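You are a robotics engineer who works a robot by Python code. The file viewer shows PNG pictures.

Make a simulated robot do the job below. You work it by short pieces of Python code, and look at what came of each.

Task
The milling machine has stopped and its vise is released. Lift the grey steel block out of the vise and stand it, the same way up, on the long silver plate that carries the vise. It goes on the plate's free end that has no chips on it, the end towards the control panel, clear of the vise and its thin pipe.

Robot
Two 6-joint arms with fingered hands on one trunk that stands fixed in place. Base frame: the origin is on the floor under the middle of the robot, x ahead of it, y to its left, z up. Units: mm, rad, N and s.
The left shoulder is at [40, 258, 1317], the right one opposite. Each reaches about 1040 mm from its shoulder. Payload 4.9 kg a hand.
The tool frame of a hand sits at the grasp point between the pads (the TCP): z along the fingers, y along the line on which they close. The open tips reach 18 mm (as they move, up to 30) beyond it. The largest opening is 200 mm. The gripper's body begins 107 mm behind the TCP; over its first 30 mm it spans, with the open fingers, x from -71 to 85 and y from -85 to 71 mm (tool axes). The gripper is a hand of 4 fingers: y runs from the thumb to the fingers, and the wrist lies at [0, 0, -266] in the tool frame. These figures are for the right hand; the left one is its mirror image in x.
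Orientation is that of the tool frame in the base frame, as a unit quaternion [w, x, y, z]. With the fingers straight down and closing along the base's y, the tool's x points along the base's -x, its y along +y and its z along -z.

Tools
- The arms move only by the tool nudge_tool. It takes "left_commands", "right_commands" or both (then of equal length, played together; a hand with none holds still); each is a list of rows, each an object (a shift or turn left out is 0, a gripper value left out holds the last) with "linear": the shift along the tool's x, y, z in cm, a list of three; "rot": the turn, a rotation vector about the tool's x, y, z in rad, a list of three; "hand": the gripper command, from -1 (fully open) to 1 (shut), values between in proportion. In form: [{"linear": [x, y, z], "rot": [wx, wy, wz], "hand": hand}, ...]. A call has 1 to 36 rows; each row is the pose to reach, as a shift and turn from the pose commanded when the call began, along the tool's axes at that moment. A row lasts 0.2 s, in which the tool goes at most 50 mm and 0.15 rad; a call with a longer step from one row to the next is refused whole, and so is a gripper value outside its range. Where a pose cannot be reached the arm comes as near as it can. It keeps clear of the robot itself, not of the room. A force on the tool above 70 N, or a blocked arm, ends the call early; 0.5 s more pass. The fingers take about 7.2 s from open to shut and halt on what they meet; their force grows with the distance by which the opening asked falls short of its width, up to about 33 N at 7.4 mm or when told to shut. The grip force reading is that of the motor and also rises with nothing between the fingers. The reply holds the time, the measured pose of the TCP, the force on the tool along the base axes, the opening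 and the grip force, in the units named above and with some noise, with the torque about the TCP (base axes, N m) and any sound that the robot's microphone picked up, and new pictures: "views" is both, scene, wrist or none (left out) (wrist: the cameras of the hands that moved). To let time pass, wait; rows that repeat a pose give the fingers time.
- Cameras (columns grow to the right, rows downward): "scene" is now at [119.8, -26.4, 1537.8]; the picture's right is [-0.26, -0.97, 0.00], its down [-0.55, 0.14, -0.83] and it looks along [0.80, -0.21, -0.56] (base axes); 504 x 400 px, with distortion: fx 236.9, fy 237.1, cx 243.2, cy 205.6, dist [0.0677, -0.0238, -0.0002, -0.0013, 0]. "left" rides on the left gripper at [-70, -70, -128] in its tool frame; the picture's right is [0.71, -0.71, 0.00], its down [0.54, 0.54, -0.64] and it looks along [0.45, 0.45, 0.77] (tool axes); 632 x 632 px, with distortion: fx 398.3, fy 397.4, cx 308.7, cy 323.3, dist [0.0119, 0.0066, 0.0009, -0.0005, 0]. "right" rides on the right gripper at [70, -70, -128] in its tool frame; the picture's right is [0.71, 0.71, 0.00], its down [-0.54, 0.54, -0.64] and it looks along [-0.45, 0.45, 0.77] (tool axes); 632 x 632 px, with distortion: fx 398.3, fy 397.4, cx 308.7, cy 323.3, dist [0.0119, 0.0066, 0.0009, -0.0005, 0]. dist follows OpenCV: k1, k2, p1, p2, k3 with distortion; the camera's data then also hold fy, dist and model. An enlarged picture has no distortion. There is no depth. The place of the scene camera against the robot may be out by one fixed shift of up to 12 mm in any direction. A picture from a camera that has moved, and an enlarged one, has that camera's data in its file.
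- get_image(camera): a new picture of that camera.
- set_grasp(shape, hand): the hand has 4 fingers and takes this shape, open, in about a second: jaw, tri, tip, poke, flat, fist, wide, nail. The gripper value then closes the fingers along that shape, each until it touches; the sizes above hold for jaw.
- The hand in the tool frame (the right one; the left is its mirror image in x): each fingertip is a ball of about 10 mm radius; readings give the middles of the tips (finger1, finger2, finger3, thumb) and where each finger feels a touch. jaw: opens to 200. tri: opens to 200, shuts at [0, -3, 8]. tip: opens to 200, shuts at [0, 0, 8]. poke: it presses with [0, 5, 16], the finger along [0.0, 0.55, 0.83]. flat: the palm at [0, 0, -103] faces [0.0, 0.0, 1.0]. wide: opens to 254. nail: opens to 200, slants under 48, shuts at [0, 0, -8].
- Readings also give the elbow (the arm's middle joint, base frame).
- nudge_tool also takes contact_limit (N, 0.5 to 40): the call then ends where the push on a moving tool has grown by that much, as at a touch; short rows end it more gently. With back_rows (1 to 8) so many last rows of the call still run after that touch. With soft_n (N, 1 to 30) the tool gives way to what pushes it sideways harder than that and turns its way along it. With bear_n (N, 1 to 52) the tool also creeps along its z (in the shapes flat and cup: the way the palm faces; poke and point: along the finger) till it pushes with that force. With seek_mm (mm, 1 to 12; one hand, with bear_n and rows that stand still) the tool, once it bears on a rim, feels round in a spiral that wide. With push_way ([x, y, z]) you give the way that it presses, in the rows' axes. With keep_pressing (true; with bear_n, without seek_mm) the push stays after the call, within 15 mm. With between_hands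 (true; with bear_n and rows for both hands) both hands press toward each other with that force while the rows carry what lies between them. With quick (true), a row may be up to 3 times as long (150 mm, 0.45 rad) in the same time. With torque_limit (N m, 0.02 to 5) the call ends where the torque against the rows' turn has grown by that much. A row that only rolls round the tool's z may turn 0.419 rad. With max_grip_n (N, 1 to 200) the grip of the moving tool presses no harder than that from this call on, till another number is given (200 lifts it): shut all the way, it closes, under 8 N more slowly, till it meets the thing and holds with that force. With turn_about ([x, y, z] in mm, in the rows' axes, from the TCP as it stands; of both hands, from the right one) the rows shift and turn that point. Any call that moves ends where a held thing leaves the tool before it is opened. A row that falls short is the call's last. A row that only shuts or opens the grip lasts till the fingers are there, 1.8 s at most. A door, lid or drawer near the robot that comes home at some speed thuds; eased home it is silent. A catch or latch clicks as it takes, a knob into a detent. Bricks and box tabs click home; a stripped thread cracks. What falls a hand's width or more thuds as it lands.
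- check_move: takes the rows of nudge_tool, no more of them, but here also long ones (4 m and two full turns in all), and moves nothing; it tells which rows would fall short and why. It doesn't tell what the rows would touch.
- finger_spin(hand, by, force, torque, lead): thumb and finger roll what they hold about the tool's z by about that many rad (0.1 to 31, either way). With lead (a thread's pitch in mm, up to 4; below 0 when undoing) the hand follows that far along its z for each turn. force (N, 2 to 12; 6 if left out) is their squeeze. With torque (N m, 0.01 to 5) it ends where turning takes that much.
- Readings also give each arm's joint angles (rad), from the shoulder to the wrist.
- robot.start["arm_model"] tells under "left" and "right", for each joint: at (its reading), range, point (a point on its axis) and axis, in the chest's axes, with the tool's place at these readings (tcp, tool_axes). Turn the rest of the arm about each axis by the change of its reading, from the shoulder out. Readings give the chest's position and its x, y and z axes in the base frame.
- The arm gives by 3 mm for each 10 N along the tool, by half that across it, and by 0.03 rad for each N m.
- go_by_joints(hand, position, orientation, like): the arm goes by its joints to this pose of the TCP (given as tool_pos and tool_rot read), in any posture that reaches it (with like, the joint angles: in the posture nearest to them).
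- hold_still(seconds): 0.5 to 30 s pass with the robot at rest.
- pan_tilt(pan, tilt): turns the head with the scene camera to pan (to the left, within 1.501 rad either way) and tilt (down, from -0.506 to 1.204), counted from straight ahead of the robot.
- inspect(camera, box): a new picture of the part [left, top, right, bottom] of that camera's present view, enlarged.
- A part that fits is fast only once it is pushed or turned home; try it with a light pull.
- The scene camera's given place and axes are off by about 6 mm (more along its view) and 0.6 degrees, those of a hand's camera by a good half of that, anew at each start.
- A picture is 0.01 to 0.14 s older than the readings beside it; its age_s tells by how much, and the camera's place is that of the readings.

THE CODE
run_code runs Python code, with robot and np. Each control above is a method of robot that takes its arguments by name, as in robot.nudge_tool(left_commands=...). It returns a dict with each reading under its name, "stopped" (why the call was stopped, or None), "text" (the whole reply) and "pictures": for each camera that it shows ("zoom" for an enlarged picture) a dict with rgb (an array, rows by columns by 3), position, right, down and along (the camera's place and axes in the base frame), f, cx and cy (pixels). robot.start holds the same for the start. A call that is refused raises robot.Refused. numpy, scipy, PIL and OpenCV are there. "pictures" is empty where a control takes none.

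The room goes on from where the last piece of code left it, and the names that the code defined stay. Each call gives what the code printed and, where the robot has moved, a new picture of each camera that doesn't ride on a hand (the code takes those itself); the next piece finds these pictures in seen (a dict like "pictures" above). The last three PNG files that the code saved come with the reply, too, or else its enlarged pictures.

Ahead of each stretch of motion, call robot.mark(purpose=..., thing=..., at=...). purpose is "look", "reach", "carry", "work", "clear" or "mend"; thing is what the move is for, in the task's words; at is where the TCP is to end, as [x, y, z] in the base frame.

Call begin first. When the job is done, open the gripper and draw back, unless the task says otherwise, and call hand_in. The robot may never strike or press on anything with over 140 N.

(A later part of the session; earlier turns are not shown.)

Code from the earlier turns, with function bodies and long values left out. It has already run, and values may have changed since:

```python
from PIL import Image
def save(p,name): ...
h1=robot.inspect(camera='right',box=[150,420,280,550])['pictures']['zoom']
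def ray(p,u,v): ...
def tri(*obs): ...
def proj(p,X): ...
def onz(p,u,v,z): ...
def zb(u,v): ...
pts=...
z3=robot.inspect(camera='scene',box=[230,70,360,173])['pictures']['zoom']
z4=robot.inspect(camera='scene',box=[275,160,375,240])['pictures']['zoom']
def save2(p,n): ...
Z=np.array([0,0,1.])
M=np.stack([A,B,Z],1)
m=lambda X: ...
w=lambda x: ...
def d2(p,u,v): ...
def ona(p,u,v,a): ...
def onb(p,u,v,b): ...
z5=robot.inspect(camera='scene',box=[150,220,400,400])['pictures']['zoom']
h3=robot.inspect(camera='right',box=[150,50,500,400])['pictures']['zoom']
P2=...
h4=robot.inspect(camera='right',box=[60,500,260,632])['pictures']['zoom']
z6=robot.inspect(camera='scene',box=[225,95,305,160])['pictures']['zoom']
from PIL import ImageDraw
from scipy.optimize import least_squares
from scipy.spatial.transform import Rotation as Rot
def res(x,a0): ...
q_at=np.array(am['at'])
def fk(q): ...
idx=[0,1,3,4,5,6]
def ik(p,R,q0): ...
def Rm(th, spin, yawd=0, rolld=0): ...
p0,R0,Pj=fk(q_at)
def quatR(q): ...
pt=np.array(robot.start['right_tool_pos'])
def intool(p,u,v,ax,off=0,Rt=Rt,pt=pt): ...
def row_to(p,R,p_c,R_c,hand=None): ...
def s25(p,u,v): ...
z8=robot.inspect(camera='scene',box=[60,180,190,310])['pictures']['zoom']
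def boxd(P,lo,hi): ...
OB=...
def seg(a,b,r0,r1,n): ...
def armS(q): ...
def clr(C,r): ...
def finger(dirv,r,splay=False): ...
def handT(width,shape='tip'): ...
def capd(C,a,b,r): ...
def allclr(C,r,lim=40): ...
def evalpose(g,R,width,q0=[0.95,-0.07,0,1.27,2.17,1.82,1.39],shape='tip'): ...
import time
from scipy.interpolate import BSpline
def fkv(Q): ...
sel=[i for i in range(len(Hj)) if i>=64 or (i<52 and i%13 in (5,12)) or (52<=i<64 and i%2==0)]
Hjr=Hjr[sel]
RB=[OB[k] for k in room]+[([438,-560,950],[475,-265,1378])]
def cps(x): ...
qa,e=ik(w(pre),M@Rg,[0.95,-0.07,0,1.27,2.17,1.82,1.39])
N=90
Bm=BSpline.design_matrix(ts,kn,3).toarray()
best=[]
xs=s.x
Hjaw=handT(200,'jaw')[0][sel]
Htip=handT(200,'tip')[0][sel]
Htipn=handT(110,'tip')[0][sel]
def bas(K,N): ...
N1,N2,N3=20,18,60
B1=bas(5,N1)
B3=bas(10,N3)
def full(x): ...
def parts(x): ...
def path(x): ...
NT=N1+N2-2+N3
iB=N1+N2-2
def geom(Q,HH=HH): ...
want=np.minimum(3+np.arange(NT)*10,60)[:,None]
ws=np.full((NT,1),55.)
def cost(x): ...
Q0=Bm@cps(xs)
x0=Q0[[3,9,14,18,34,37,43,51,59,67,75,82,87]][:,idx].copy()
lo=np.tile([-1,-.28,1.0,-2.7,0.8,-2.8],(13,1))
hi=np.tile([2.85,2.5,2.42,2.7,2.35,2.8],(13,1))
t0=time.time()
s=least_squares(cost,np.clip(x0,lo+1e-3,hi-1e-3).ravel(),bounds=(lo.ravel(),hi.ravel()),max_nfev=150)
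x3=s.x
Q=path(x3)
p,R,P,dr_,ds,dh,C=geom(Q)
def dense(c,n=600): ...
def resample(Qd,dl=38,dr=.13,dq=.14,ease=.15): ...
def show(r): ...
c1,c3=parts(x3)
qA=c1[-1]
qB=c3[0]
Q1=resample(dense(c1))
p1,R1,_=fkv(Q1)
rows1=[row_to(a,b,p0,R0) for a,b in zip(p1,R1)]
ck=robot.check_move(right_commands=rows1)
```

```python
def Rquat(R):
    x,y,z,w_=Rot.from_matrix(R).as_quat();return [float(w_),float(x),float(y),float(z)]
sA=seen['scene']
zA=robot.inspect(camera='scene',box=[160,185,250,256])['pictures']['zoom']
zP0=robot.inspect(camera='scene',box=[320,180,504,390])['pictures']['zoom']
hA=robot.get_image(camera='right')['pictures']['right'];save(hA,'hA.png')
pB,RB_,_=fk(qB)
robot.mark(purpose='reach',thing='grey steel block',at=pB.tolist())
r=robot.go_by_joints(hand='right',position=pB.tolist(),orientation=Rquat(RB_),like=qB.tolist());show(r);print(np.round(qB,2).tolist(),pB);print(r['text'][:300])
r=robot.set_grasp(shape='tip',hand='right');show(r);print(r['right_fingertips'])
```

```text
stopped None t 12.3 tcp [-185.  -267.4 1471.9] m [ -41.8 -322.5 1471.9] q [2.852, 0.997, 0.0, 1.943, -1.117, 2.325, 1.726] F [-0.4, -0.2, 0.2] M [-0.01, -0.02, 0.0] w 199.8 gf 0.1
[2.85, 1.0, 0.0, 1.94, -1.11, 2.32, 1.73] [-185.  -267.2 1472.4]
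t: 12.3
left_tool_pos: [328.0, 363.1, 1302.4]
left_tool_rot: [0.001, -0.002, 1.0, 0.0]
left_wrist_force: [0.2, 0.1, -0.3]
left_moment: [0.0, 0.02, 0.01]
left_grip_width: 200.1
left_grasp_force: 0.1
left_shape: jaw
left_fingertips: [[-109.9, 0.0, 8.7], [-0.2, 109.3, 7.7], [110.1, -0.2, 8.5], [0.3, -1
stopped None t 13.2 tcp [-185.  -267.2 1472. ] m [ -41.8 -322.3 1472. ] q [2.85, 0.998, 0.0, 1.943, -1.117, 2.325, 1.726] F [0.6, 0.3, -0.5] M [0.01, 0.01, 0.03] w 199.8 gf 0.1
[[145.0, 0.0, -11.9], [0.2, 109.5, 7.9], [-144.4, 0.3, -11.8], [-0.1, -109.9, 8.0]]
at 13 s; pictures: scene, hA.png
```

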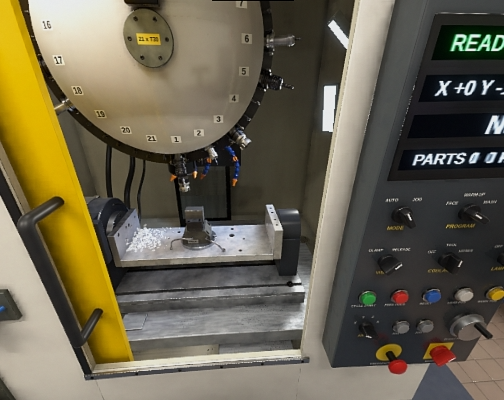

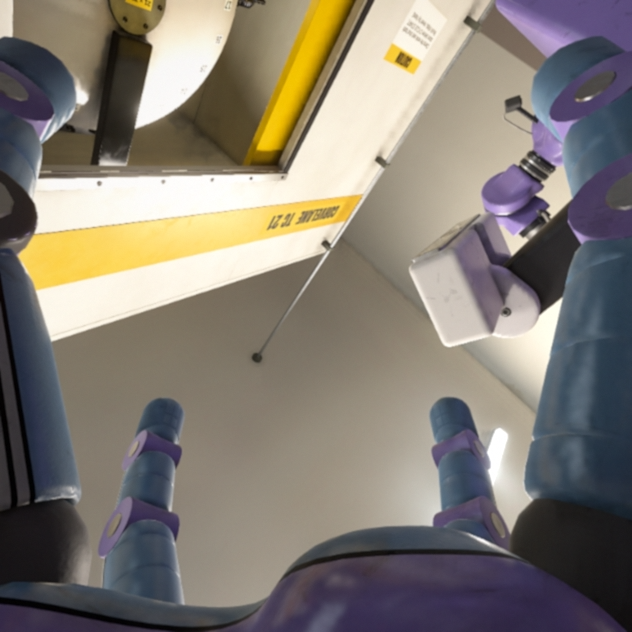

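```python
print('lintel',ona(hA,100,170,537),ona(hA,280,170,537))
Q3=resample(dense(c3),dl=42,dr=.14,dq=.16);p3,R3,_=fkv(Q3);print(len(Q3))
hv=lambda width:1-width/100
sub=list(range(1,len(Q3),2))
print(robot.check_move(right_commands=[row_to(p3[i],R3[i],pB,RB_) for i in sub])['text'])
print([round(Rot.from_matrix(RB_.T@R).magnitude(),2) for R in R3])
for i in range(0,len(Q3),3):
    H,hr_=handT(max(110,200-5.5*i));print(i,np.round(Q3[i,idx],2).tolist(),allclr((H@R3[i].T+p3[i])@M,hr_,70),allclr(*armS(Q3[i]),70))
```

```text
lintel [ 537.   -78.6 1793. ] [ 537.   351.2 1795.1]
44
right hand would fall short: row 15 (row 15: joint 5 at its end (1 is at the shoulder); short by 69.0 mm and 5.882 rad; another posture of the arm reaches the last pose)
right fingertips at the last pose, as now bent (base frame): [[617.0, -221.0, 1080.0], [766.0, -186.0, 1179.0], [789.0, -334.0, 1284.0], [666.0, -380.0, 1157.0]]
[0.05, 0.15, 0.29, 0.42, 0.56, 0.7, 0.84, 0.98, 1.11, 1.24, 1.36, 1.48, 1.59, 1.7, 1.79, 1.89, 1.98, 2.06, 2.15, 2.23, 2.31, 2.4, 2.48, 2.58, 2.68, 2.78, 2.88, 2.97, 3.06, 3.14, 3.05, 2.97, 2.89, 2.8, 2.72, 2.63, 2.53, 2.43, 2.33, 2.23, 2.12, 2.01, 1.93, 1.9]
0 [2.85, 0.96, 1.94, -1.1, 2.33, 1.72] {} {}
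3 [2.79, 0.67, 1.92, -1.04, 2.35, 1.71] {} {}
6 [2.64, 0.37, 1.94, -0.96, 2.35, 1.68] {} {}
9 [2.38, 0.12, 1.99, -0.86, 2.35, 1.65] {} {}
12 [2.01, -0.04, 2.05, -0.76, 2.35, 1.61] {} {}
15 [1.62, -0.15, 2.08, -0.69, 2.35, 1.57] {} {}
18 [1.27, -0.23, 2.04, -0.67, 2.35, 1.53] {} {'lintel': 60}
21 [1.02, -0.27, 1.9, -0.66, 2.35, 1.47] {'panel': 64} {}
24 [0.87, -0.28, 1.68, -0.59, 2.35, 1.39] {'wallR': 59} {}
27 [0.82, -0.28, 1.55, -0.26, 2.35, 1.33] {'wallR': 67} {'doorL': 64}
30 [0.83, -0.28, 1.54, 0.14, 2.35, 1.29] {'wallR': 62} {'doorL': 62}
33 [0.83, -0.28, 1.59, 0.55, 2.35, 1.25] {} {}
36 [0.8, -0.27, 1.69, 0.97, 2.33, 1.19] {} {}
39 [0.73, -0.25, 1.82, 1.42, 2.29, 1.13] {'cover': 60} {}
42 [0.66, -0.18, 1.91, 1.85, 2.24, 1.08] {'tool2': 62} {}
at 13 s; pictures: scene
```

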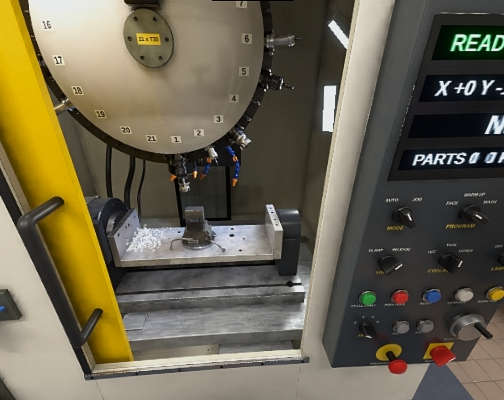

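```python
k=21
rowsA=[row_to(p3[i],R3[i],pB,RB_,hv(max(112,200-5.*(i+1)))) for i in range(k)]
rowsB=[row_to(p3[i],R3[i],p3[k-1],R3[k-1],hv(112)) for i in range(k,len(Q3))]
def steps(rows):
    L=np.array([[0,0,0]]+[x['linear'] for x in rows]);Rr=np.array([[0,0,0]]+[x['rot'] for x in rows])
    return round(np.linalg.norm(np.diff(L,axis=0),axis=1).max()*10,1),round(np.linalg.norm(np.diff(Rr,axis=0),axis=1).max(),3)
print(steps(rowsA),steps(rowsB))
ck=robot.check_move(right_commands=rowsA)['text'];print(ck)
if ck.startswith('every row'):
    robot.mark(purpose='reach',thing='grey steel block',at=p3[k-1].tolist())
    r=robot.nudge_tool(right_commands=rowsA);show(r);print(np.round(Q3[k-1],2).tolist(),p3[k-1])
    ck=robot.check_move(right_commands=rowsB)['text'];print(ck)
    if r['stopped'] is None and np.abs(np.array(r['right_joint angles'])-Q3[k-1]).max()<.04 and ck.startswith('every row'):
        robot.mark(purpose='reach',thing='grey steel block',at=p3[-1].tolist())
        r=robot.nudge_tool(right_commands=rowsB,views='wrist');show(r);print(r['right_fingertips'])
        hP=r['pictures']['right'];save(hP,'hP.png');pc,Rc=p3[-1],R3[-1]
```

```text
(np.float64(32.6), np.float64(0.163)) (np.float64(41.7), np.float64(0.144))
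every row is in reach
right fingertips at the last pose, as now bent (base frame): [[281.0, -363.0, 1403.0], [225.0, -385.0, 1576.0], [163.0, -221.0, 1627.0], [183.0, -214.0, 1445.0]]
stopped None t 17.9 tcp [ 210.9 -295.5 1512. ] m [ 322.9 -165.9 1512. ] q [1.094, -0.264, 0.0, 1.955, -0.665, 2.346, 1.492] F [-0.4, -0.2, -0.1] M [0.03, -0.02, 0.06] w 110.8 gf 0.1
[1.09, -0.26, 0.0, 1.95, -0.66, 2.35, 1.49] [ 211.2 -296.6 1512.5]
every row is in reach
right fingertips at the last pose, as now bent (base frame): [[616.0, -220.0, 1080.0], [746.0, -224.0, 1175.0], [789.0, -334.0, 1286.0], [687.0, -340.0, 1161.0]]
stopped None t 23.0 tcp [ 711.1 -281.  1172.2] m [ 760.8   76.4 1172.2] q [0.654, -0.168, 0.0, 1.913, 1.908, 2.231, 1.07] F [-0.2, 0.4, -0.3] M [-0.03, -0.01, 0.0] w 111.2 gf 0.1
[[145.4, -0.1, -13.1], [-0.4, 67.3, 8.0], [-146.0, -0.2, -13.1], [0.3, -65.0, 8.4]]
at 23 s; pictures: scene, hP.png
```

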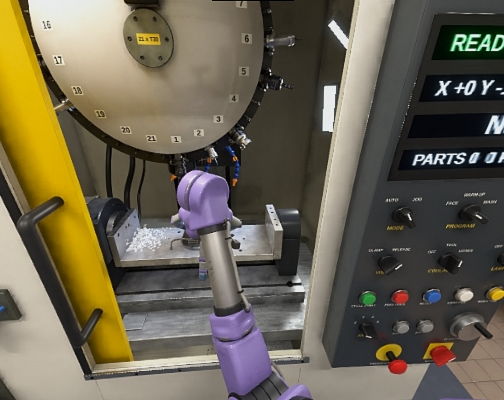

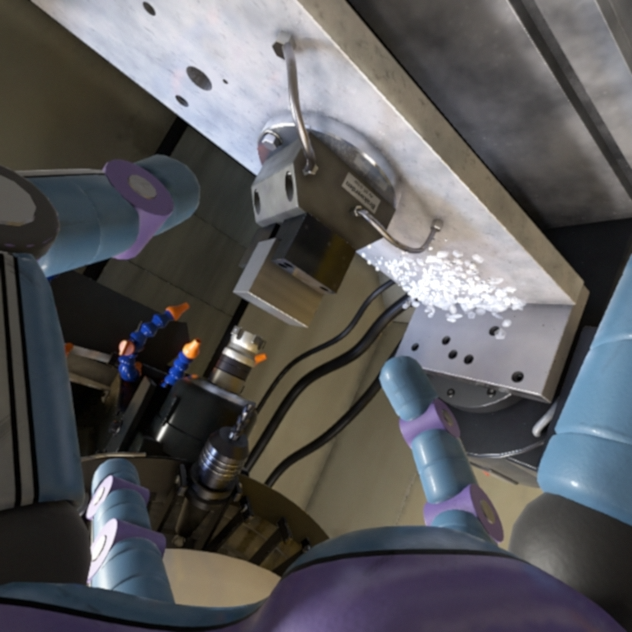

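```python
h5=robot.inspect(camera='right',box=[225,200,365,340])['pictures']['zoom'];save2(h5,'h5.png')
h6=robot.inspect(camera='right',box=[170,370,310,510])['pictures']['zoom'];save(h6,'h6.png')
save2(zA,'zA.png')
print(m(h5['position']))
for X in ([898.3,91.5,1164],[900,153.6,1164],[933,91.5,1164],[898.5,91.5,1115],[933,91.5,1115]): print(X,proj(h5,w(X))*2+.5,proj(zA,w(X))*2+.5)
print(proj(h6,w([930,151.5,1245])))
```

```text
[ 621.3    1.4 1206.5]
[898.3, 91.5, 1164] [ 93.6 898.3] [470.8 286.1]
[900, 153.6, 1164] [ 673.2 1232.4] [277.4 290.2]
[933, 91.5, 1164] [-40.6 889.9] [479.1 239.3]
[898.5, 91.5, 1115] [362.2 378.6] [482.  417.2]
[933, 91.5, 1115] [207.7 417.7] [489.6 367.3]
[308.4 221.4]
at 23 s; pictures: h5.png, h6.png, zA.png
```

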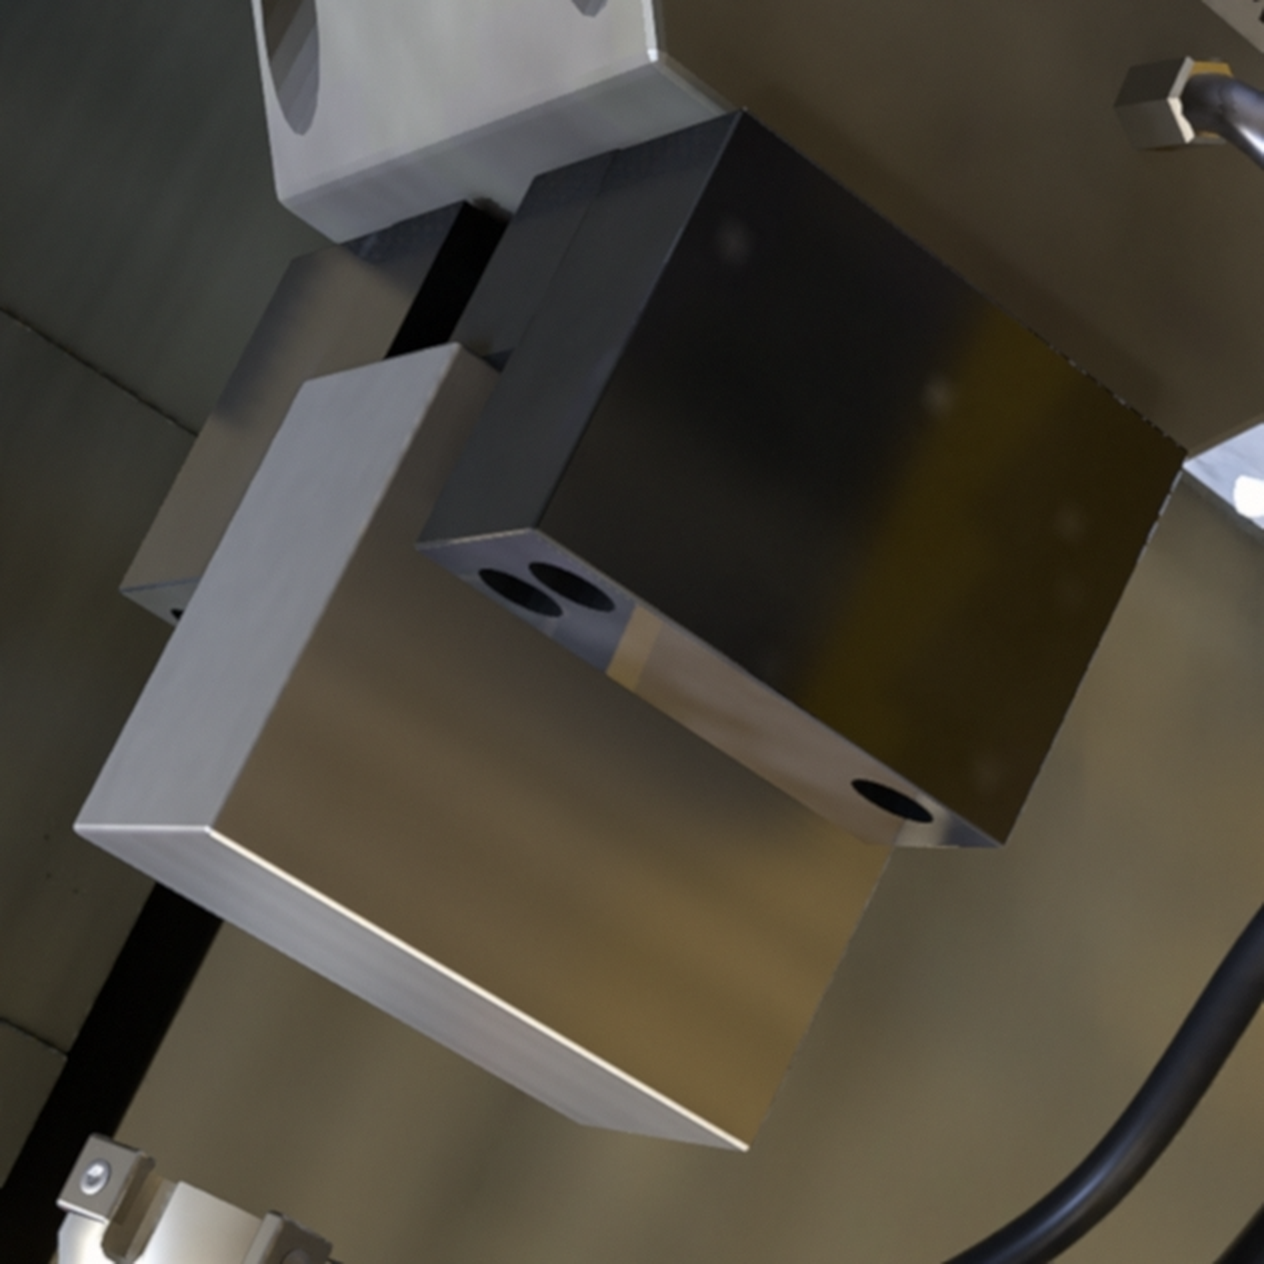

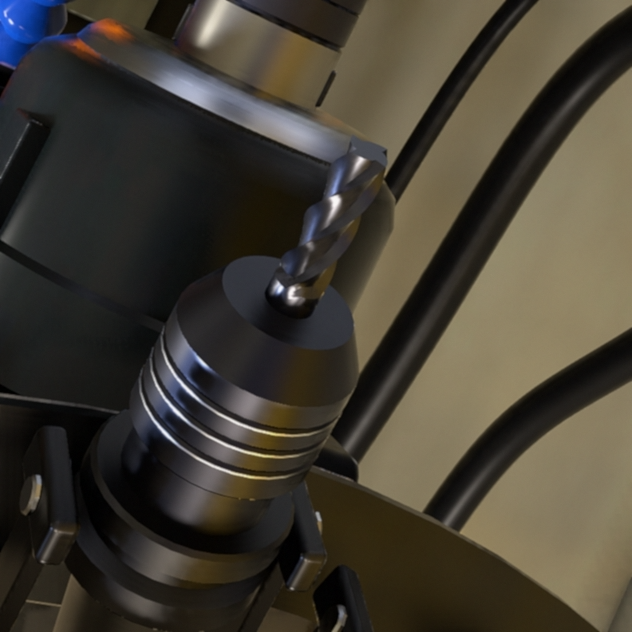

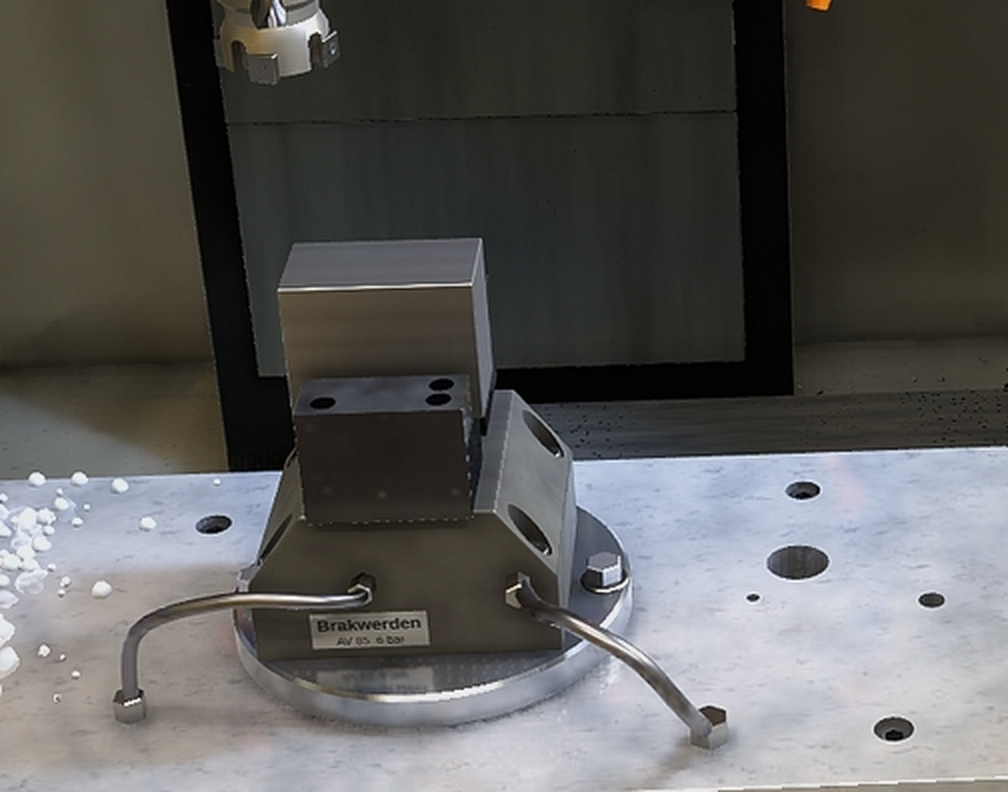

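```python
def d3(p,u,v): return (p,(u+.5)/3-.5,(v+.5)/3-.5)
h7=robot.inspect(camera='right',box=[120,0,330,210])['pictures']['zoom'];save2(h7,'h7.png')
OBS={k:list(v) for k,v in pts.items() if 'pipe' not in k}
OBS['blk top front R']+=[d2(h5,210,829),d2(zA,472,285),d3(z8,697,637)]
OBS['blk top front L']+=[d2(h5,747,1149),d2(zA,279,289),d3(z8,500,668)]
OBS['blk top back L']+=[d2(h5,583,1123),d2(zA,295,243),d3(z8,516,622)]
OBS['blk top back R']=[zb(586,200),d2(h5,76,827),d2(zA,482,238),d3(z8,706,592)]
OBS['blk bot front R']=[(h1,209,338),d2(h5,456,344)]
OBS['blk bot back R']=[(h1,146,372),d2(h5,305,382)]
OBS['jaw top back R']=[(h1,215,393),d2(h5,417,546),d2(zA,467,374)]
OBS['jaw hole L']+=[d2(h5,892,801),d2(zA,323,403),d3(z8,552,769)]
OBS['jaw hole R front']+=[d2(h5,571,587),d2(zA,438,399),d3(z8,670,748)]
OBS['jaw hole R back']+=[d2(h5,521,593),d2(zA,441,384),d3(z8,673,734)]
OBS['jaw bot L']+=[d2(h5,1187,457),d2(zA,306,523)]
OBS['jaw bot R']+=[d2(h5,742,110),d2(zA,470,518)]
OBS['hole front']+=[d2(zA,893,729),d3(z8,1142,975)]
OBS['hole R']+=[d2(zA,931,600),d3(z8,1170,851),(hP,149,8.5)]
OBS['hole back']+=[d2(zA,802,490),d3(z8,1047,770),(hP,181.5,101)]
OBS['hole big']=[zb(821,535),d2(zA,798,563),d3(z8,1046,837),(hP,199,77.5)]
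OBS['hole small']=[zb(776,559),d2(zA,753,598),d3(z8,1005,877),(hP,225,81.5)]
OBS['drill']=[d2(z6,438,585),d2(h4,843,935),(h6,368,151),d3(z8,472,421)]
OBS['nose']=[d2(z6,431,453),(h6,289,302)]
for k in ('screw1','screw2','screw3','screw4','screw5','door R corner'): OBS[k]=list(P2[k])
names=list(OBS)
def corr(p,e):
    Rc_=np.stack([p['right'],p['down'],p['along']],1);Rn=Rc_@Rot.from_rotvec(e[3:]/1000).as_matrix()
    q=dict(p);q['position']=p['position']+Rc_@e[:3];q['right'],q['down'],q['along']=Rn.T;return q
isS=lambda p:p['position'][2]>1500 and p['position'][1]>-150
def poses():
    L=[]
    for k in OBS:
        for o in OBS[k]:
            if not any(np.linalg.norm(o[0]['position']-x)<3 for x in L): L.append(o[0]['position'])
    return L
def bundle():
    names=list(OBS);PL=poses();n=len(PL)
    pid=lambda p:int(np.argmin([np.linalg.norm(p['position']-x) for x in PL]))
    def f(x):
        eS,eH=x[:6],x[6:12];eP=x[12:12+6*n].reshape(n,6);X=x[12+6*n:].reshape(-1,3);r=[eS/np.array([5,5,7,7,7,7]),eH/np.array([2.2,2.2,3,4,4,4]),(eP/np.array([.4,.4,.4,1,1,1])).ravel()]
        for k,Xk in zip(names,X):
            for p,u,v in OBS[k]:
                q=corr(p,(eS if isS(p) else eH)+eP[pid(p)]);r.append((proj(q,Xk)-[u,v])/p['f']/0.0009)
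        D=dict(zip(names,X))
        for grp in ('hole','screw','blk top'):
            zz=np.array([D[k][2] for k in names if k.startswith(grp)]);r.append((zz-zz.mean())/.3)
        return np.concatenate(r)
    s=least_squares(f,np.r_[np.zeros(12+6*n),np.ravel([tri(*OBS[k])[0] for k in names])],loss='soft_l1')
    sd=np.sqrt(np.diag(np.linalg.inv(s.jac.T@s.jac)))
    print('cost',s.cost,len(s.fun),'eS',s.x[:6],'eH',s.x[6:12],'sd',sd[12+6*n:15+6*n])
    D=dict(zip(names,s.x[12+6*n:].reshape(-1,3)@M))
    for k in D: print(k,D[k])
    return s.x[:6],s.x[6:12],D
eS,eH,D=bundle()
for k in ('blk top front R','blk top front L'): print('hand only',m(tri(*[o for o in OBS[k] if not isS(o[0])])[0]),tri(*[o for o in OBS[k] if not isS(o[0])])[1])
```

```text
cost 14.016144870924572 238 eS [-2.5  1.4  4.1 -0.4 -9.9 -3.9] eH [-0.9 -1.1  0.5  0.8 -0.4  1.9] sd [2.3 2.3 2. ]
blk top front R [ 925.1  105.3 1148.7]
blk top front L [ 925.6  169.2 1148.8]
blk top back L [ 960.5  169.1 1148.7]
jaw hole L [ 902.6  154.5 1118.1]
jaw hole R front [ 902.5  116.6 1118.1]
jaw hole R back [ 912.3  116.6 1118.2]
jaw bot L [ 894.4  162.6 1077. ]
jaw bot R [ 896.   108.4 1075.9]
hole front [ 868.5  -32.  1002.2]
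hole R [ 946.2  -50.2 1002.2]
hole back [1026.8   -4.5 1002.2]
label [ 901.8  167.2 1034.9]
blk top back R [ 960.4  105.2 1148.6]
blk bot front R [ 925.2  105.2 1097.9]
blk bot back R [ 961.8  105.5 1097.3]
jaw top back R [ 919.4  108.6 1117.7]
hole big [ 974.1   -1.7 1002.2]
hole small [ 952.3   15.7 1002.2]
drill [ 957.1  167.7 1230.4]
nose [ 970.6  173.3 1265.5]
screw1 [ 539.4 -188.4  860.3]
screw2 [539.3 -76.  860.2]
screw3 [539.6  37.  860.3]
screw4 [539.8 150.1 860.2]
screw5 [540.2 263.1 860.3]
door R corner [ 546.4 -188.   875.6]
hand only [ 926.4  108.  1149.5] [0.8, 0.8]
hand only [ 928.   173.  1149.1] [0.7, 0.7]
at 23 s; pictures: h7.png
```

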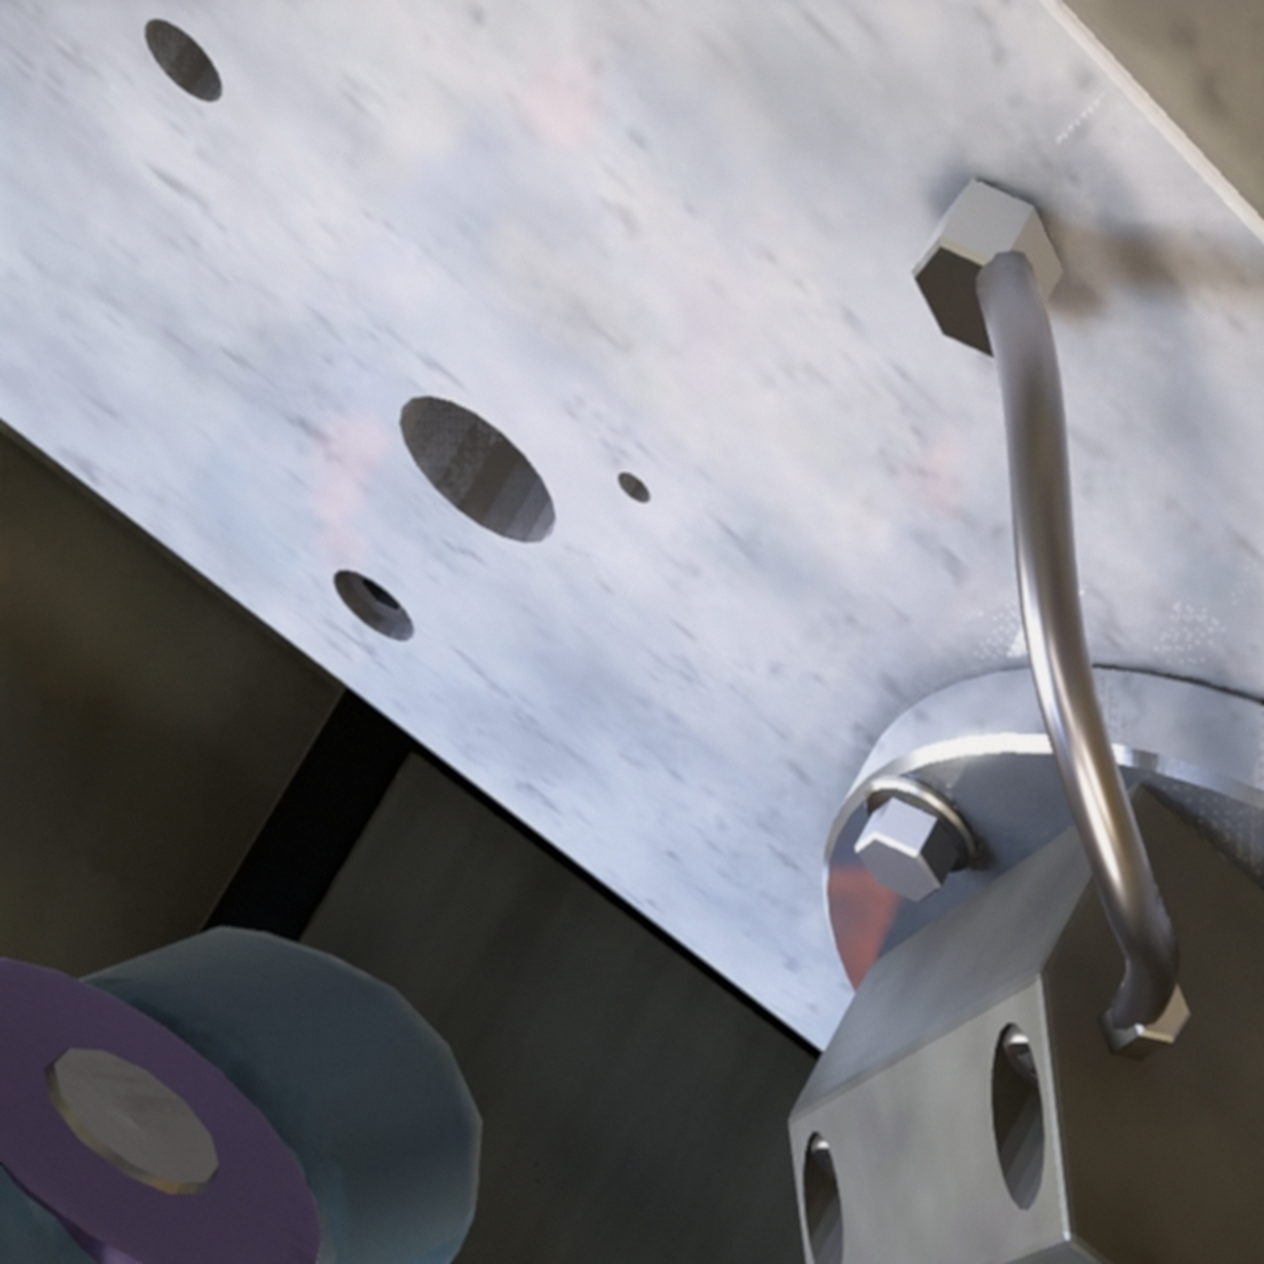

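```python
cS=lambda o:(corr(o[0],eS if isS(o[0]) else eH),o[1],o[2])
zp=1002.2
FR=m(onz(*cS(d2(z4,668,636)),zp));BR=m(onz(*cS(d2(z4,619,328)),zp));FL=m(onz(*cS(zb(0,622)),zp))
print('plate',FR,BR,FL,'wall top',ona(*cS(d2(z4,740,402)),FR[0]),ona(*cS(d2(z4,834,409)),FR[0]),'plate bottom',ona(*cS(d2(z4,655,693)),FR[0]))
print('nutR',m(tri(cS(zb(726,663)),cS(d2(h7,985,265)))[0]),'fitR',m(tri(cS(zb(572,520)),cS(d2(h7,1145,1020)))[0]),'mid',m(tri(cS(zb(650,572)),cS(d2(h7,1058,680)))[0]))
print('pipeL',m(tri(cS(zb(440,497)),cS((hP,359,211)))[0]),m(tri(cS(zb(260,492)),cS((hP,418,249)))[0]))
for k in ('panel corner','green','yellow bottom'): X,e=tri(*[cS(o) for o in P2[k]]);print(k,m(X),e)
for z in (860,880,900): print('slot',z,m(onz(*cS(d2(z5,500,143)),z)),m(onz(*cS(d2(h3,300,1068)),z)))
print('flange',m(tri(cS(d2(z6,422,270)),cS((h6,190,500)))[0]),'cover',ona(*cS(d2(z6,420,138)),925),ona(*cS((hP,215,552)),925),ona(*cS(d2(z6,420,138)),960),ona(*cS((hP,215,552)),960))
print('tool2',ona(*cS(d2(z3,524,390)),957))
```

```text
plate [ 840.7 -152.5 1002.2] [1058.3 -153.8 1002.2] [ 838.7  311.6 1002.2] wall top [ 840.7 -153.5 1102.6] [ 840.7 -182.7 1104.1] plate bottom [ 840.7 -153.8  975.8]
nutR [ 865.7   30.4 1008.2] fitR [ 896.2   95.4 1045.6] mid [ 888.6   63.2 1027. ]
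pipeL [ 892.4  147.  1049.4] [ 891.4  218.7 1041.7]
panel corner [ 478.7 -235.2  934.9] [1.0, 1.0]
green [ 469.3 -270.7 1169.5] [0.5, 0.5]
yellow bottom [598.4 297.1 817.1] [6.1, 6.1]
slot 860 [831.2  78.1 860. ] [822.8  58.1 860. ]
slot 880 [810.2  76.9 880. ] [806.4  47.7 880. ]
slot 900 [789.1  75.6 900. ] [789.9  37.3 900. ]
flange [ 987.1  181.  1313.1] cover [ 925.   172.2 1362.3] [ 925.   180.6 1346.1] [ 960.   178.1 1354.8] [ 960.   201.4 1362.3]
tool2 [ 957.    44.2 1314.8]
at 23 s; pictures: none, as the robot has not moved
```

```python
OB.update({'wallR':([545,-700,0],[610,-187,2200]),'panel':([478,-600,915],[548,-235,1668]),'sill':([536,-700,0],[610,900,880]),'doorL':([560,290,0],[620,900,2200]),
'plate':([839,-155,974],[1059,440,1002]),'endwall':([839,-184,974],[1059,-152,1104]),'tail':([860,-290,890],[1040,-184,1095]),'visebody':([900,75,1002],[1005,197,1048]),'visetop':([898,97,1002],[1005,176,1078]),'jawF':([894,108,1076],[920,163,1118]),'jawB':([965,108,1076],[992,163,1118]),'table':([720,-260,780],[1190,520,900]),'cover':([925,-100,1352],[1050,520,2000])})
CAP={'drill':([958,168,1234],[970,173,1265],6),'nose':([972,174,1270],[974,175,1278],15),'nut':([976,176,1285],[1000,185,1350],24),'pipeR1':([892,95,1046],[885,63,1028],6),'pipeR2':([885,63,1028],[866,30,1009],9),'pipeL1':([890,147,1049],[880,180,1048],6),'pipeL2':([880,180,1048],[891,220,1041],6),'tool2':([957,44,1325],[980,75,1380],18)}
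g=np.array([943,137.2,1132.])
for th in (40,45):
  for ro in (4,6):
    print('th',th,'roll',ro)
    print(' pick',*evalpose(g,Rm(th,0,0,ro),90))
    print(' lift',*evalpose(g+[0,-6,30],Rm(th,0,0,ro),64))
    for yw in (-20,-25): print(' place',yw,*evalpose([905,-58,1036.5],Rm(th,0,yw,ro),82))
```

```text
th 40 roll 4
 pick [0.93, -0.06, 0.0, 1.22, 2.28, 1.59, 1.57] 0.0 hand {'nut': 18, 'nose': 19, 'drill': 23, 'plate': 25, 'jawB': 25, 'jawF': 26} arm {}
 lift [0.96, -0.05, 0.0, 1.23, 2.27, 1.65, 1.52] 0.0 hand {'nut': 16, 'nose': 25, 'drill': 36} arm {}
 place -20 [0.59, 0.15, 0.0, 1.54, 2.19, 1.73, 1.76] 0.0 hand {'plate': 21, 'endwall': 22, 'table': 30, 'pipeR2': 38} arm {'wallR': 48, 'panel': 60}
 place -25 [0.62, 0.12, 0.0, 1.49, 2.09, 1.76, 1.81] 0.0 hand {'plate': 21, 'endwall': 25, 'table': 30, 'pipeR2': 40} arm {'wallR': 63}
th 40 roll 6
 pick [0.92, -0.05, 0.0, 1.23, 2.31, 1.59, 1.59] 0.0 hand {'nut': 22, 'nose': 23, 'jawB': 25, 'plate': 25, 'jawF': 25, 'drill': 27} arm {}
 lift [0.95, -0.04, 0.0, 1.25, 2.3, 1.65, 1.54] 0.0 hand {'nut': 21, 'nose': 29, 'jawB': 39, 'jawF': 39, 'drill': 40} arm {}
 place -20 [0.58, 0.16, 0.0, 1.56, 2.23, 1.72, 1.79] 0.0 hand {'plate': 19, 'endwall': 21, 'table': 31} arm {'wallR': 44, 'panel': 56, 'buttons': 67}
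 place -25 [0.61, 0.13, 0.0, 1.51, 2.12, 1.75, 1.84] 0.0 hand {'plate': 19, 'endwall': 25, 'table': 31} arm {'wallR': 58, 'panel': 69}
th 45 roll 4
 pick [0.99, -0.04, 0.0, 1.15, 2.3, 1.68, 1.52] 0.0 hand {'nut': 19, 'nose': 19, 'drill': 23, 'jawB': 25, 'jawF': 26, 'plate': 37} arm {}
 lift [1.03, -0.03, 0.0, 1.16, 2.29, 1.74, 1.48] 0.0 hand {'nut': 16, 'nose': 24, 'drill': 34} arm {}
 place -20 [0.64, 0.18, 0.0, 1.51, 2.23, 1.83, 1.7] 0.0 hand {'endwall': 20, 'plate': 21} arm {'wallR': 38, 'panel': 50, 'buttons': 61, 'knobax': 63}
 place -25 [0.67, 0.14, 0.0, 1.46, 2.13, 1.86, 1.75] 0.0 hand {'plate': 21, 'endwall': 25} arm {'wallR': 51, 'panel': 62}
th 45 roll 6
 pick [0.98, -0.03, 0.0, 1.17, 2.34, 1.68, 1.54] 0.0 hand {'nut': 23, 'nose': 23, 'jawB': 25, 'jawF': 25, 'drill': 27, 'plate': 37} arm {}
 lift [1.02, -0.02, 0.0, 1.18, 2.32, 1.74, 1.5] 0.0 hand {'nut': 20, 'nose': 28, 'drill': 38, 'jawB': 39, 'jawF': 39} arm {}
 place -20 [0.62, 0.19, 0.0, 1.52, 2.27, 1.82, 1.73] 0.0 hand {'endwall': 19, 'plate': 19} arm {'wallR': 33, 'panel': 45, 'buttons': 56, 'knobax': 58}
 place -25 [0.65, 0.15, 0.0, 1.48, 2.17, 1.85, 1.78] 0.0 hand {'plate': 19, 'endwall': 24} arm {'wallR': 47, 'panel': 58, 'buttons': 68}
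at 23 s; pictures: none, as the robot has not moved
```

```python
from scipy.spatial.transform import Slerp
from math import comb
def bez(P,u):
    P=np.array(P,float);n=len(P)-1;return sum(comb(n,i)*(1-u)**(n-i)*u**i*P[i] for i in range(n+1))
def sl(Ra,Rb,u): return Ra@Rot.from_rotvec(Rot.from_matrix(Ra.T@Rb).as_rotvec()*u).as_matrix()
sm=lambda u:u*u*(3-2*u)
def audit(tr,q0,extra=None):
    o={};q=np.array(q0)
    for p_,R_,wd in tr:
        H,hr_=handT(max(wd,64));q,e=ik(w(p_),M@R_,q);assert e<.5
        for d in (allclr(H@R_.T+p_,hr_),{'arm '+k:v for k,v in allclr(*armS(q),70).items()}):
            for k_,v in d.items(): o[k_]=min(o.get(k_,999),v)
    print(dict(sorted(o.items(),key=lambda kv:kv[1])));return min(o.values(),default=99)
def go(tr,hand=True,**kw):
    global pc,Rc
    rows=[row_to(w(p_),M@R_,pc,Rc,hv(wd) if hand else None) for p_,R_,wd in tr]
    r=robot.nudge_tool(right_commands=rows,**kw);show(r)
    if r['stopped'] is None: pc,Rc=w(tr[-1][0]),M@tr[-1][1]
    else: pc,Rc=np.array(r['right_tool_pos']),quatR(r['right_tool_rot'])
    return r
Rg=Rm(44,0,0,4)
pa=m(pc);Ra=M.T@Rc;pe=g-8*Rg[:,2]+[-18,0,3]
tr=[(bez([pa,pa+[50,35,-8],pe+[-60,0,4],pe],sm(u)),sl(Ra,Rg,sm(u)),112-12*min(1,2*u)) for u in np.linspace(0,1,15)[1:]]
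if audit(tr,r['right_joint angles'])>15:
    robot.mark(purpose='reach',thing='grey steel block',at=w(pe).tolist())
    r=go(tr,views='wrist');print(pe,r['right_fingertips'])
    hG=r['pictures']['right'];save(hG,'hG.png')
    h8=robot.inspect(camera='right',box=[140,90,480,430])['pictures']['zoom'];save2(h8,'h8.png')
    for k in D:
        if k[:3] in('blk','jaw'): print(k,proj(corr(h8,eH),w(D[k]))*2+.5)
```

```text
{'nut': 17, 'nose': 19, 'jawF': 23, 'drill': 23}
stopped None t 26.3 tcp [ 879.4 -300.3 1139.5] m [ 919.2  136.5 1139.5] q [0.939, -0.065, 0.0, 1.243, 2.257, 1.724, 1.491] F [-0.3, 0.4, 0.7] M [0.01, 0.01, -0.01] w 98.8 gf 0.0
[ 919.2  136.8 1140.5] [[145.4, -0.1, -13.1], [0.0, 60.1, 8.9], [-146.0, -0.2, -13.1], [-0.3, -60.2, 8.1]]
blk top front R [349.1 736.8]
blk top front L [ 781.7 1013.3]
blk top back L [638.2 971.5]
jaw hole L [938.4 735.3]
jaw hole R front [683.9 526.3]
jaw hole R back [632.7 538. ]
jaw bot L [1193.7  454.4]
jaw bot R [860.8  93. ]
blk top back R [252.1 733.9]
blk bot front R [580.6 330.5]
blk bot back R [452.2 394.1]
jaw top back R [542.1 495.7]
at 26 s; pictures: scene, hG.png, h8.png
```

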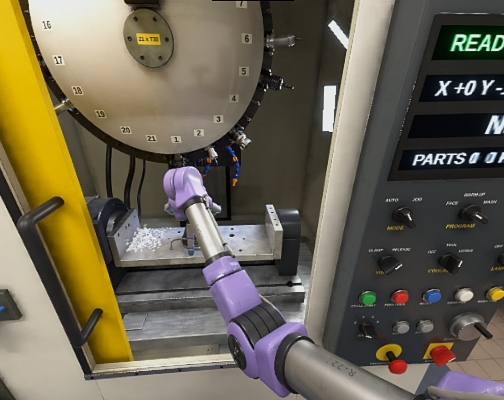

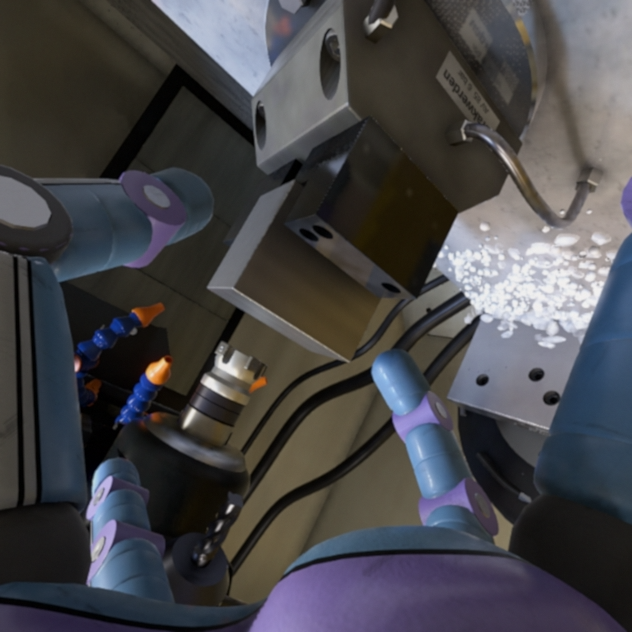

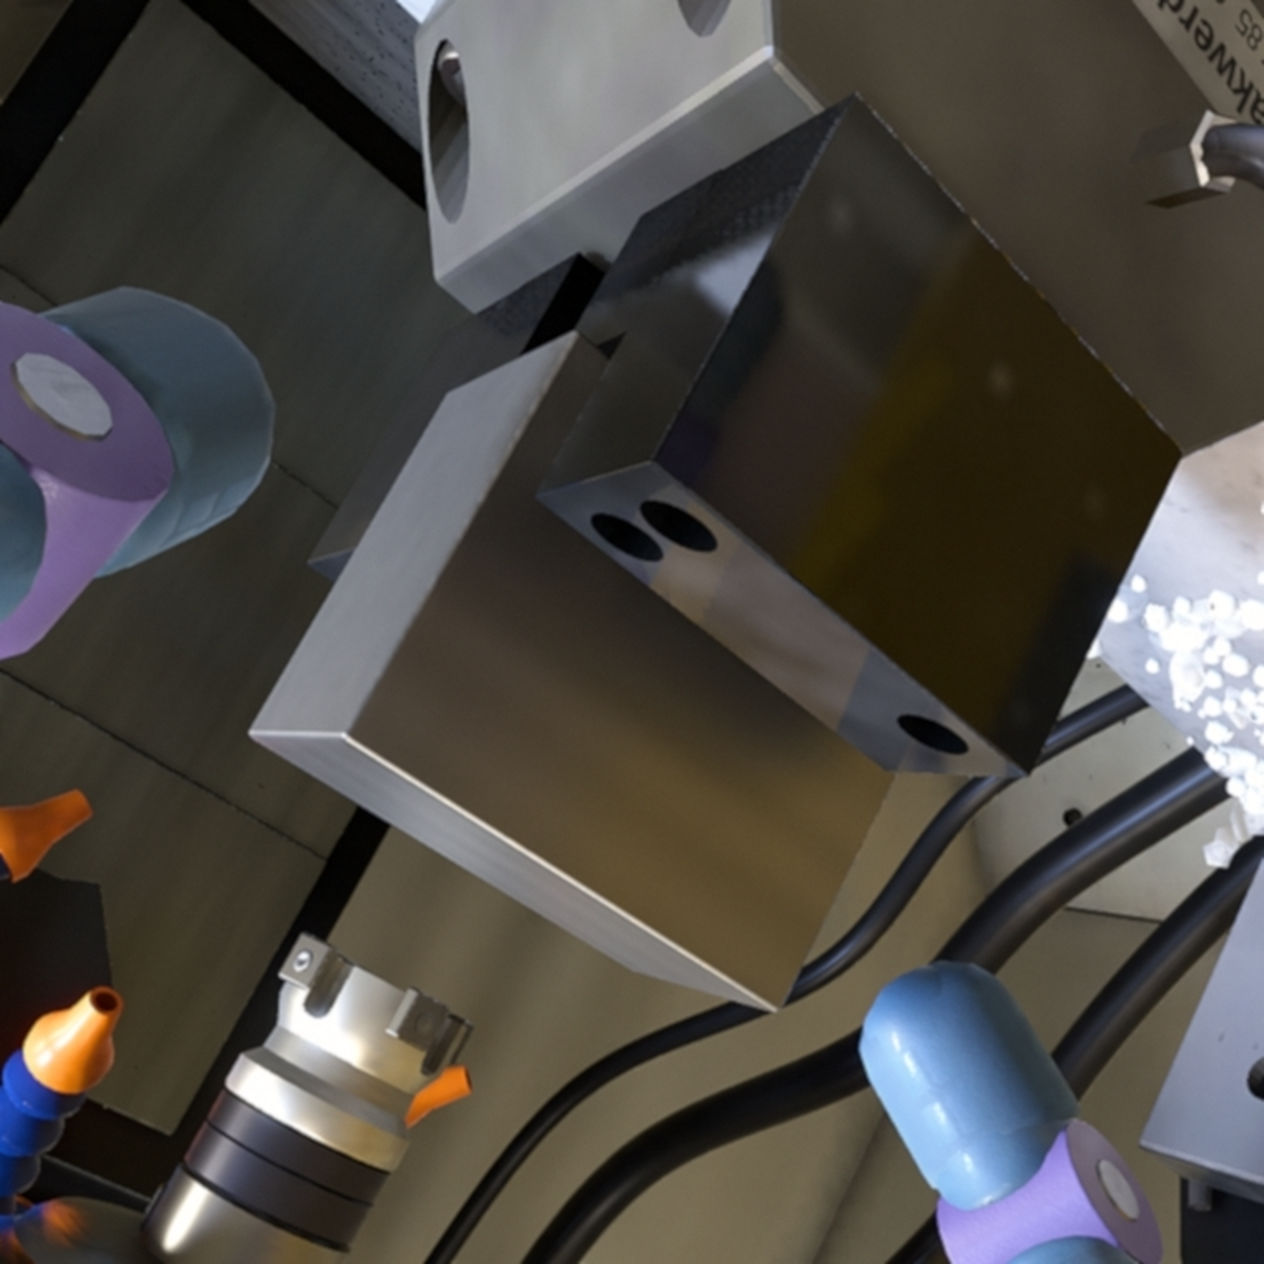

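```python
for k,uv in {'blk top front R':(346,735),'blk top front L':(776,1011),'blk top back L':(635,970),'blk top back R':(250,733),'jaw hole L':(933,734),'jaw hole R front':(679,526),'jaw hole R back':(627,537),'jaw bot L':(1183,457),'jaw bot R':(856,93),'blk bot front R':(576,330),'blk bot back R':(448,393),'jaw top back R':(537,496)}.items(): OBS[k].append(d2(h8,*uv))
eS,eH,D=bundle()
pm=np.array(r['right_tool_pos']);Rmeas=quatR(r['right_tool_rot'])
im=Image.fromarray(h8['rgb']).resize((1264,1264),Image.LANCZOS);dr=ImageDraw.Draw(im)
for t_ in (r['right_fingertips'][1],r['right_fingertips'][3]):
  for cam,col in ((corr(h8,eH),'lime'),(h8,'red')):
    c=pm+Rmeas@np.array(t_);v=c-cam['position'];v/=np.linalg.norm(v);e1=np.cross(v,Z);e1/=np.linalg.norm(e1);e2=np.cross(v,e1)
    dr.line([tuple(proj(cam,c+10*(e1*np.cos(t)+e2*np.sin(t)))*2+.5) for t in np.linspace(0,6.284,40)],fill=col,width=2)
im.save('h8.png')
```

```text
cost 15.56887548941964 268 eS [-2.8  1.5  3.9 -0.2 -9.1 -3.6] eH [-1.  -1.5  0.4  0.6 -1.1  2. ] sd [1.8 2.3 1.9]
blk top front R [ 926.   105.  1148.3]
blk top front L [ 926.7  168.9 1148.5]
blk top back L [ 961.4  168.9 1148.4]
jaw hole L [ 903.5  154.2 1117.7]
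jaw hole R front [ 903.4  116.3 1117.8]
jaw hole R back [ 913.3  116.3 1117.8]
jaw bot L [ 896.5  163.  1076.1]
jaw bot R [ 896.4  108.  1075.7]
hole front [ 869.3  -32.5 1001.7]
hole R [ 947.   -50.8 1001.7]
hole back [1027.8   -5.1 1001.7]
label [ 902.9  167.  1034.4]
blk top back R [ 961.4  104.9 1148.3]
blk bot front R [ 925.8  104.6 1097.6]
blk bot back R [ 962.2  104.9 1097.1]
jaw top back R [ 920.4  108.2 1117.4]
hole big [ 974.9   -2.3 1001.7]
hole small [ 953.1   15.2 1001.7]
drill [ 957.9  167.4 1230.2]
nose [ 971.4  173.  1265.5]
screw1 [ 539.8 -188.9  859.2]
screw2 [539.8 -76.3 859.2]
screw3 [540.2  36.9 859.3]
screw4 [540.5 150.2 859.2]
screw5 [541.  263.3 859.3]
door R corner [ 546.7 -188.4  874.8]
at 26 s; pictures: h8.png
```

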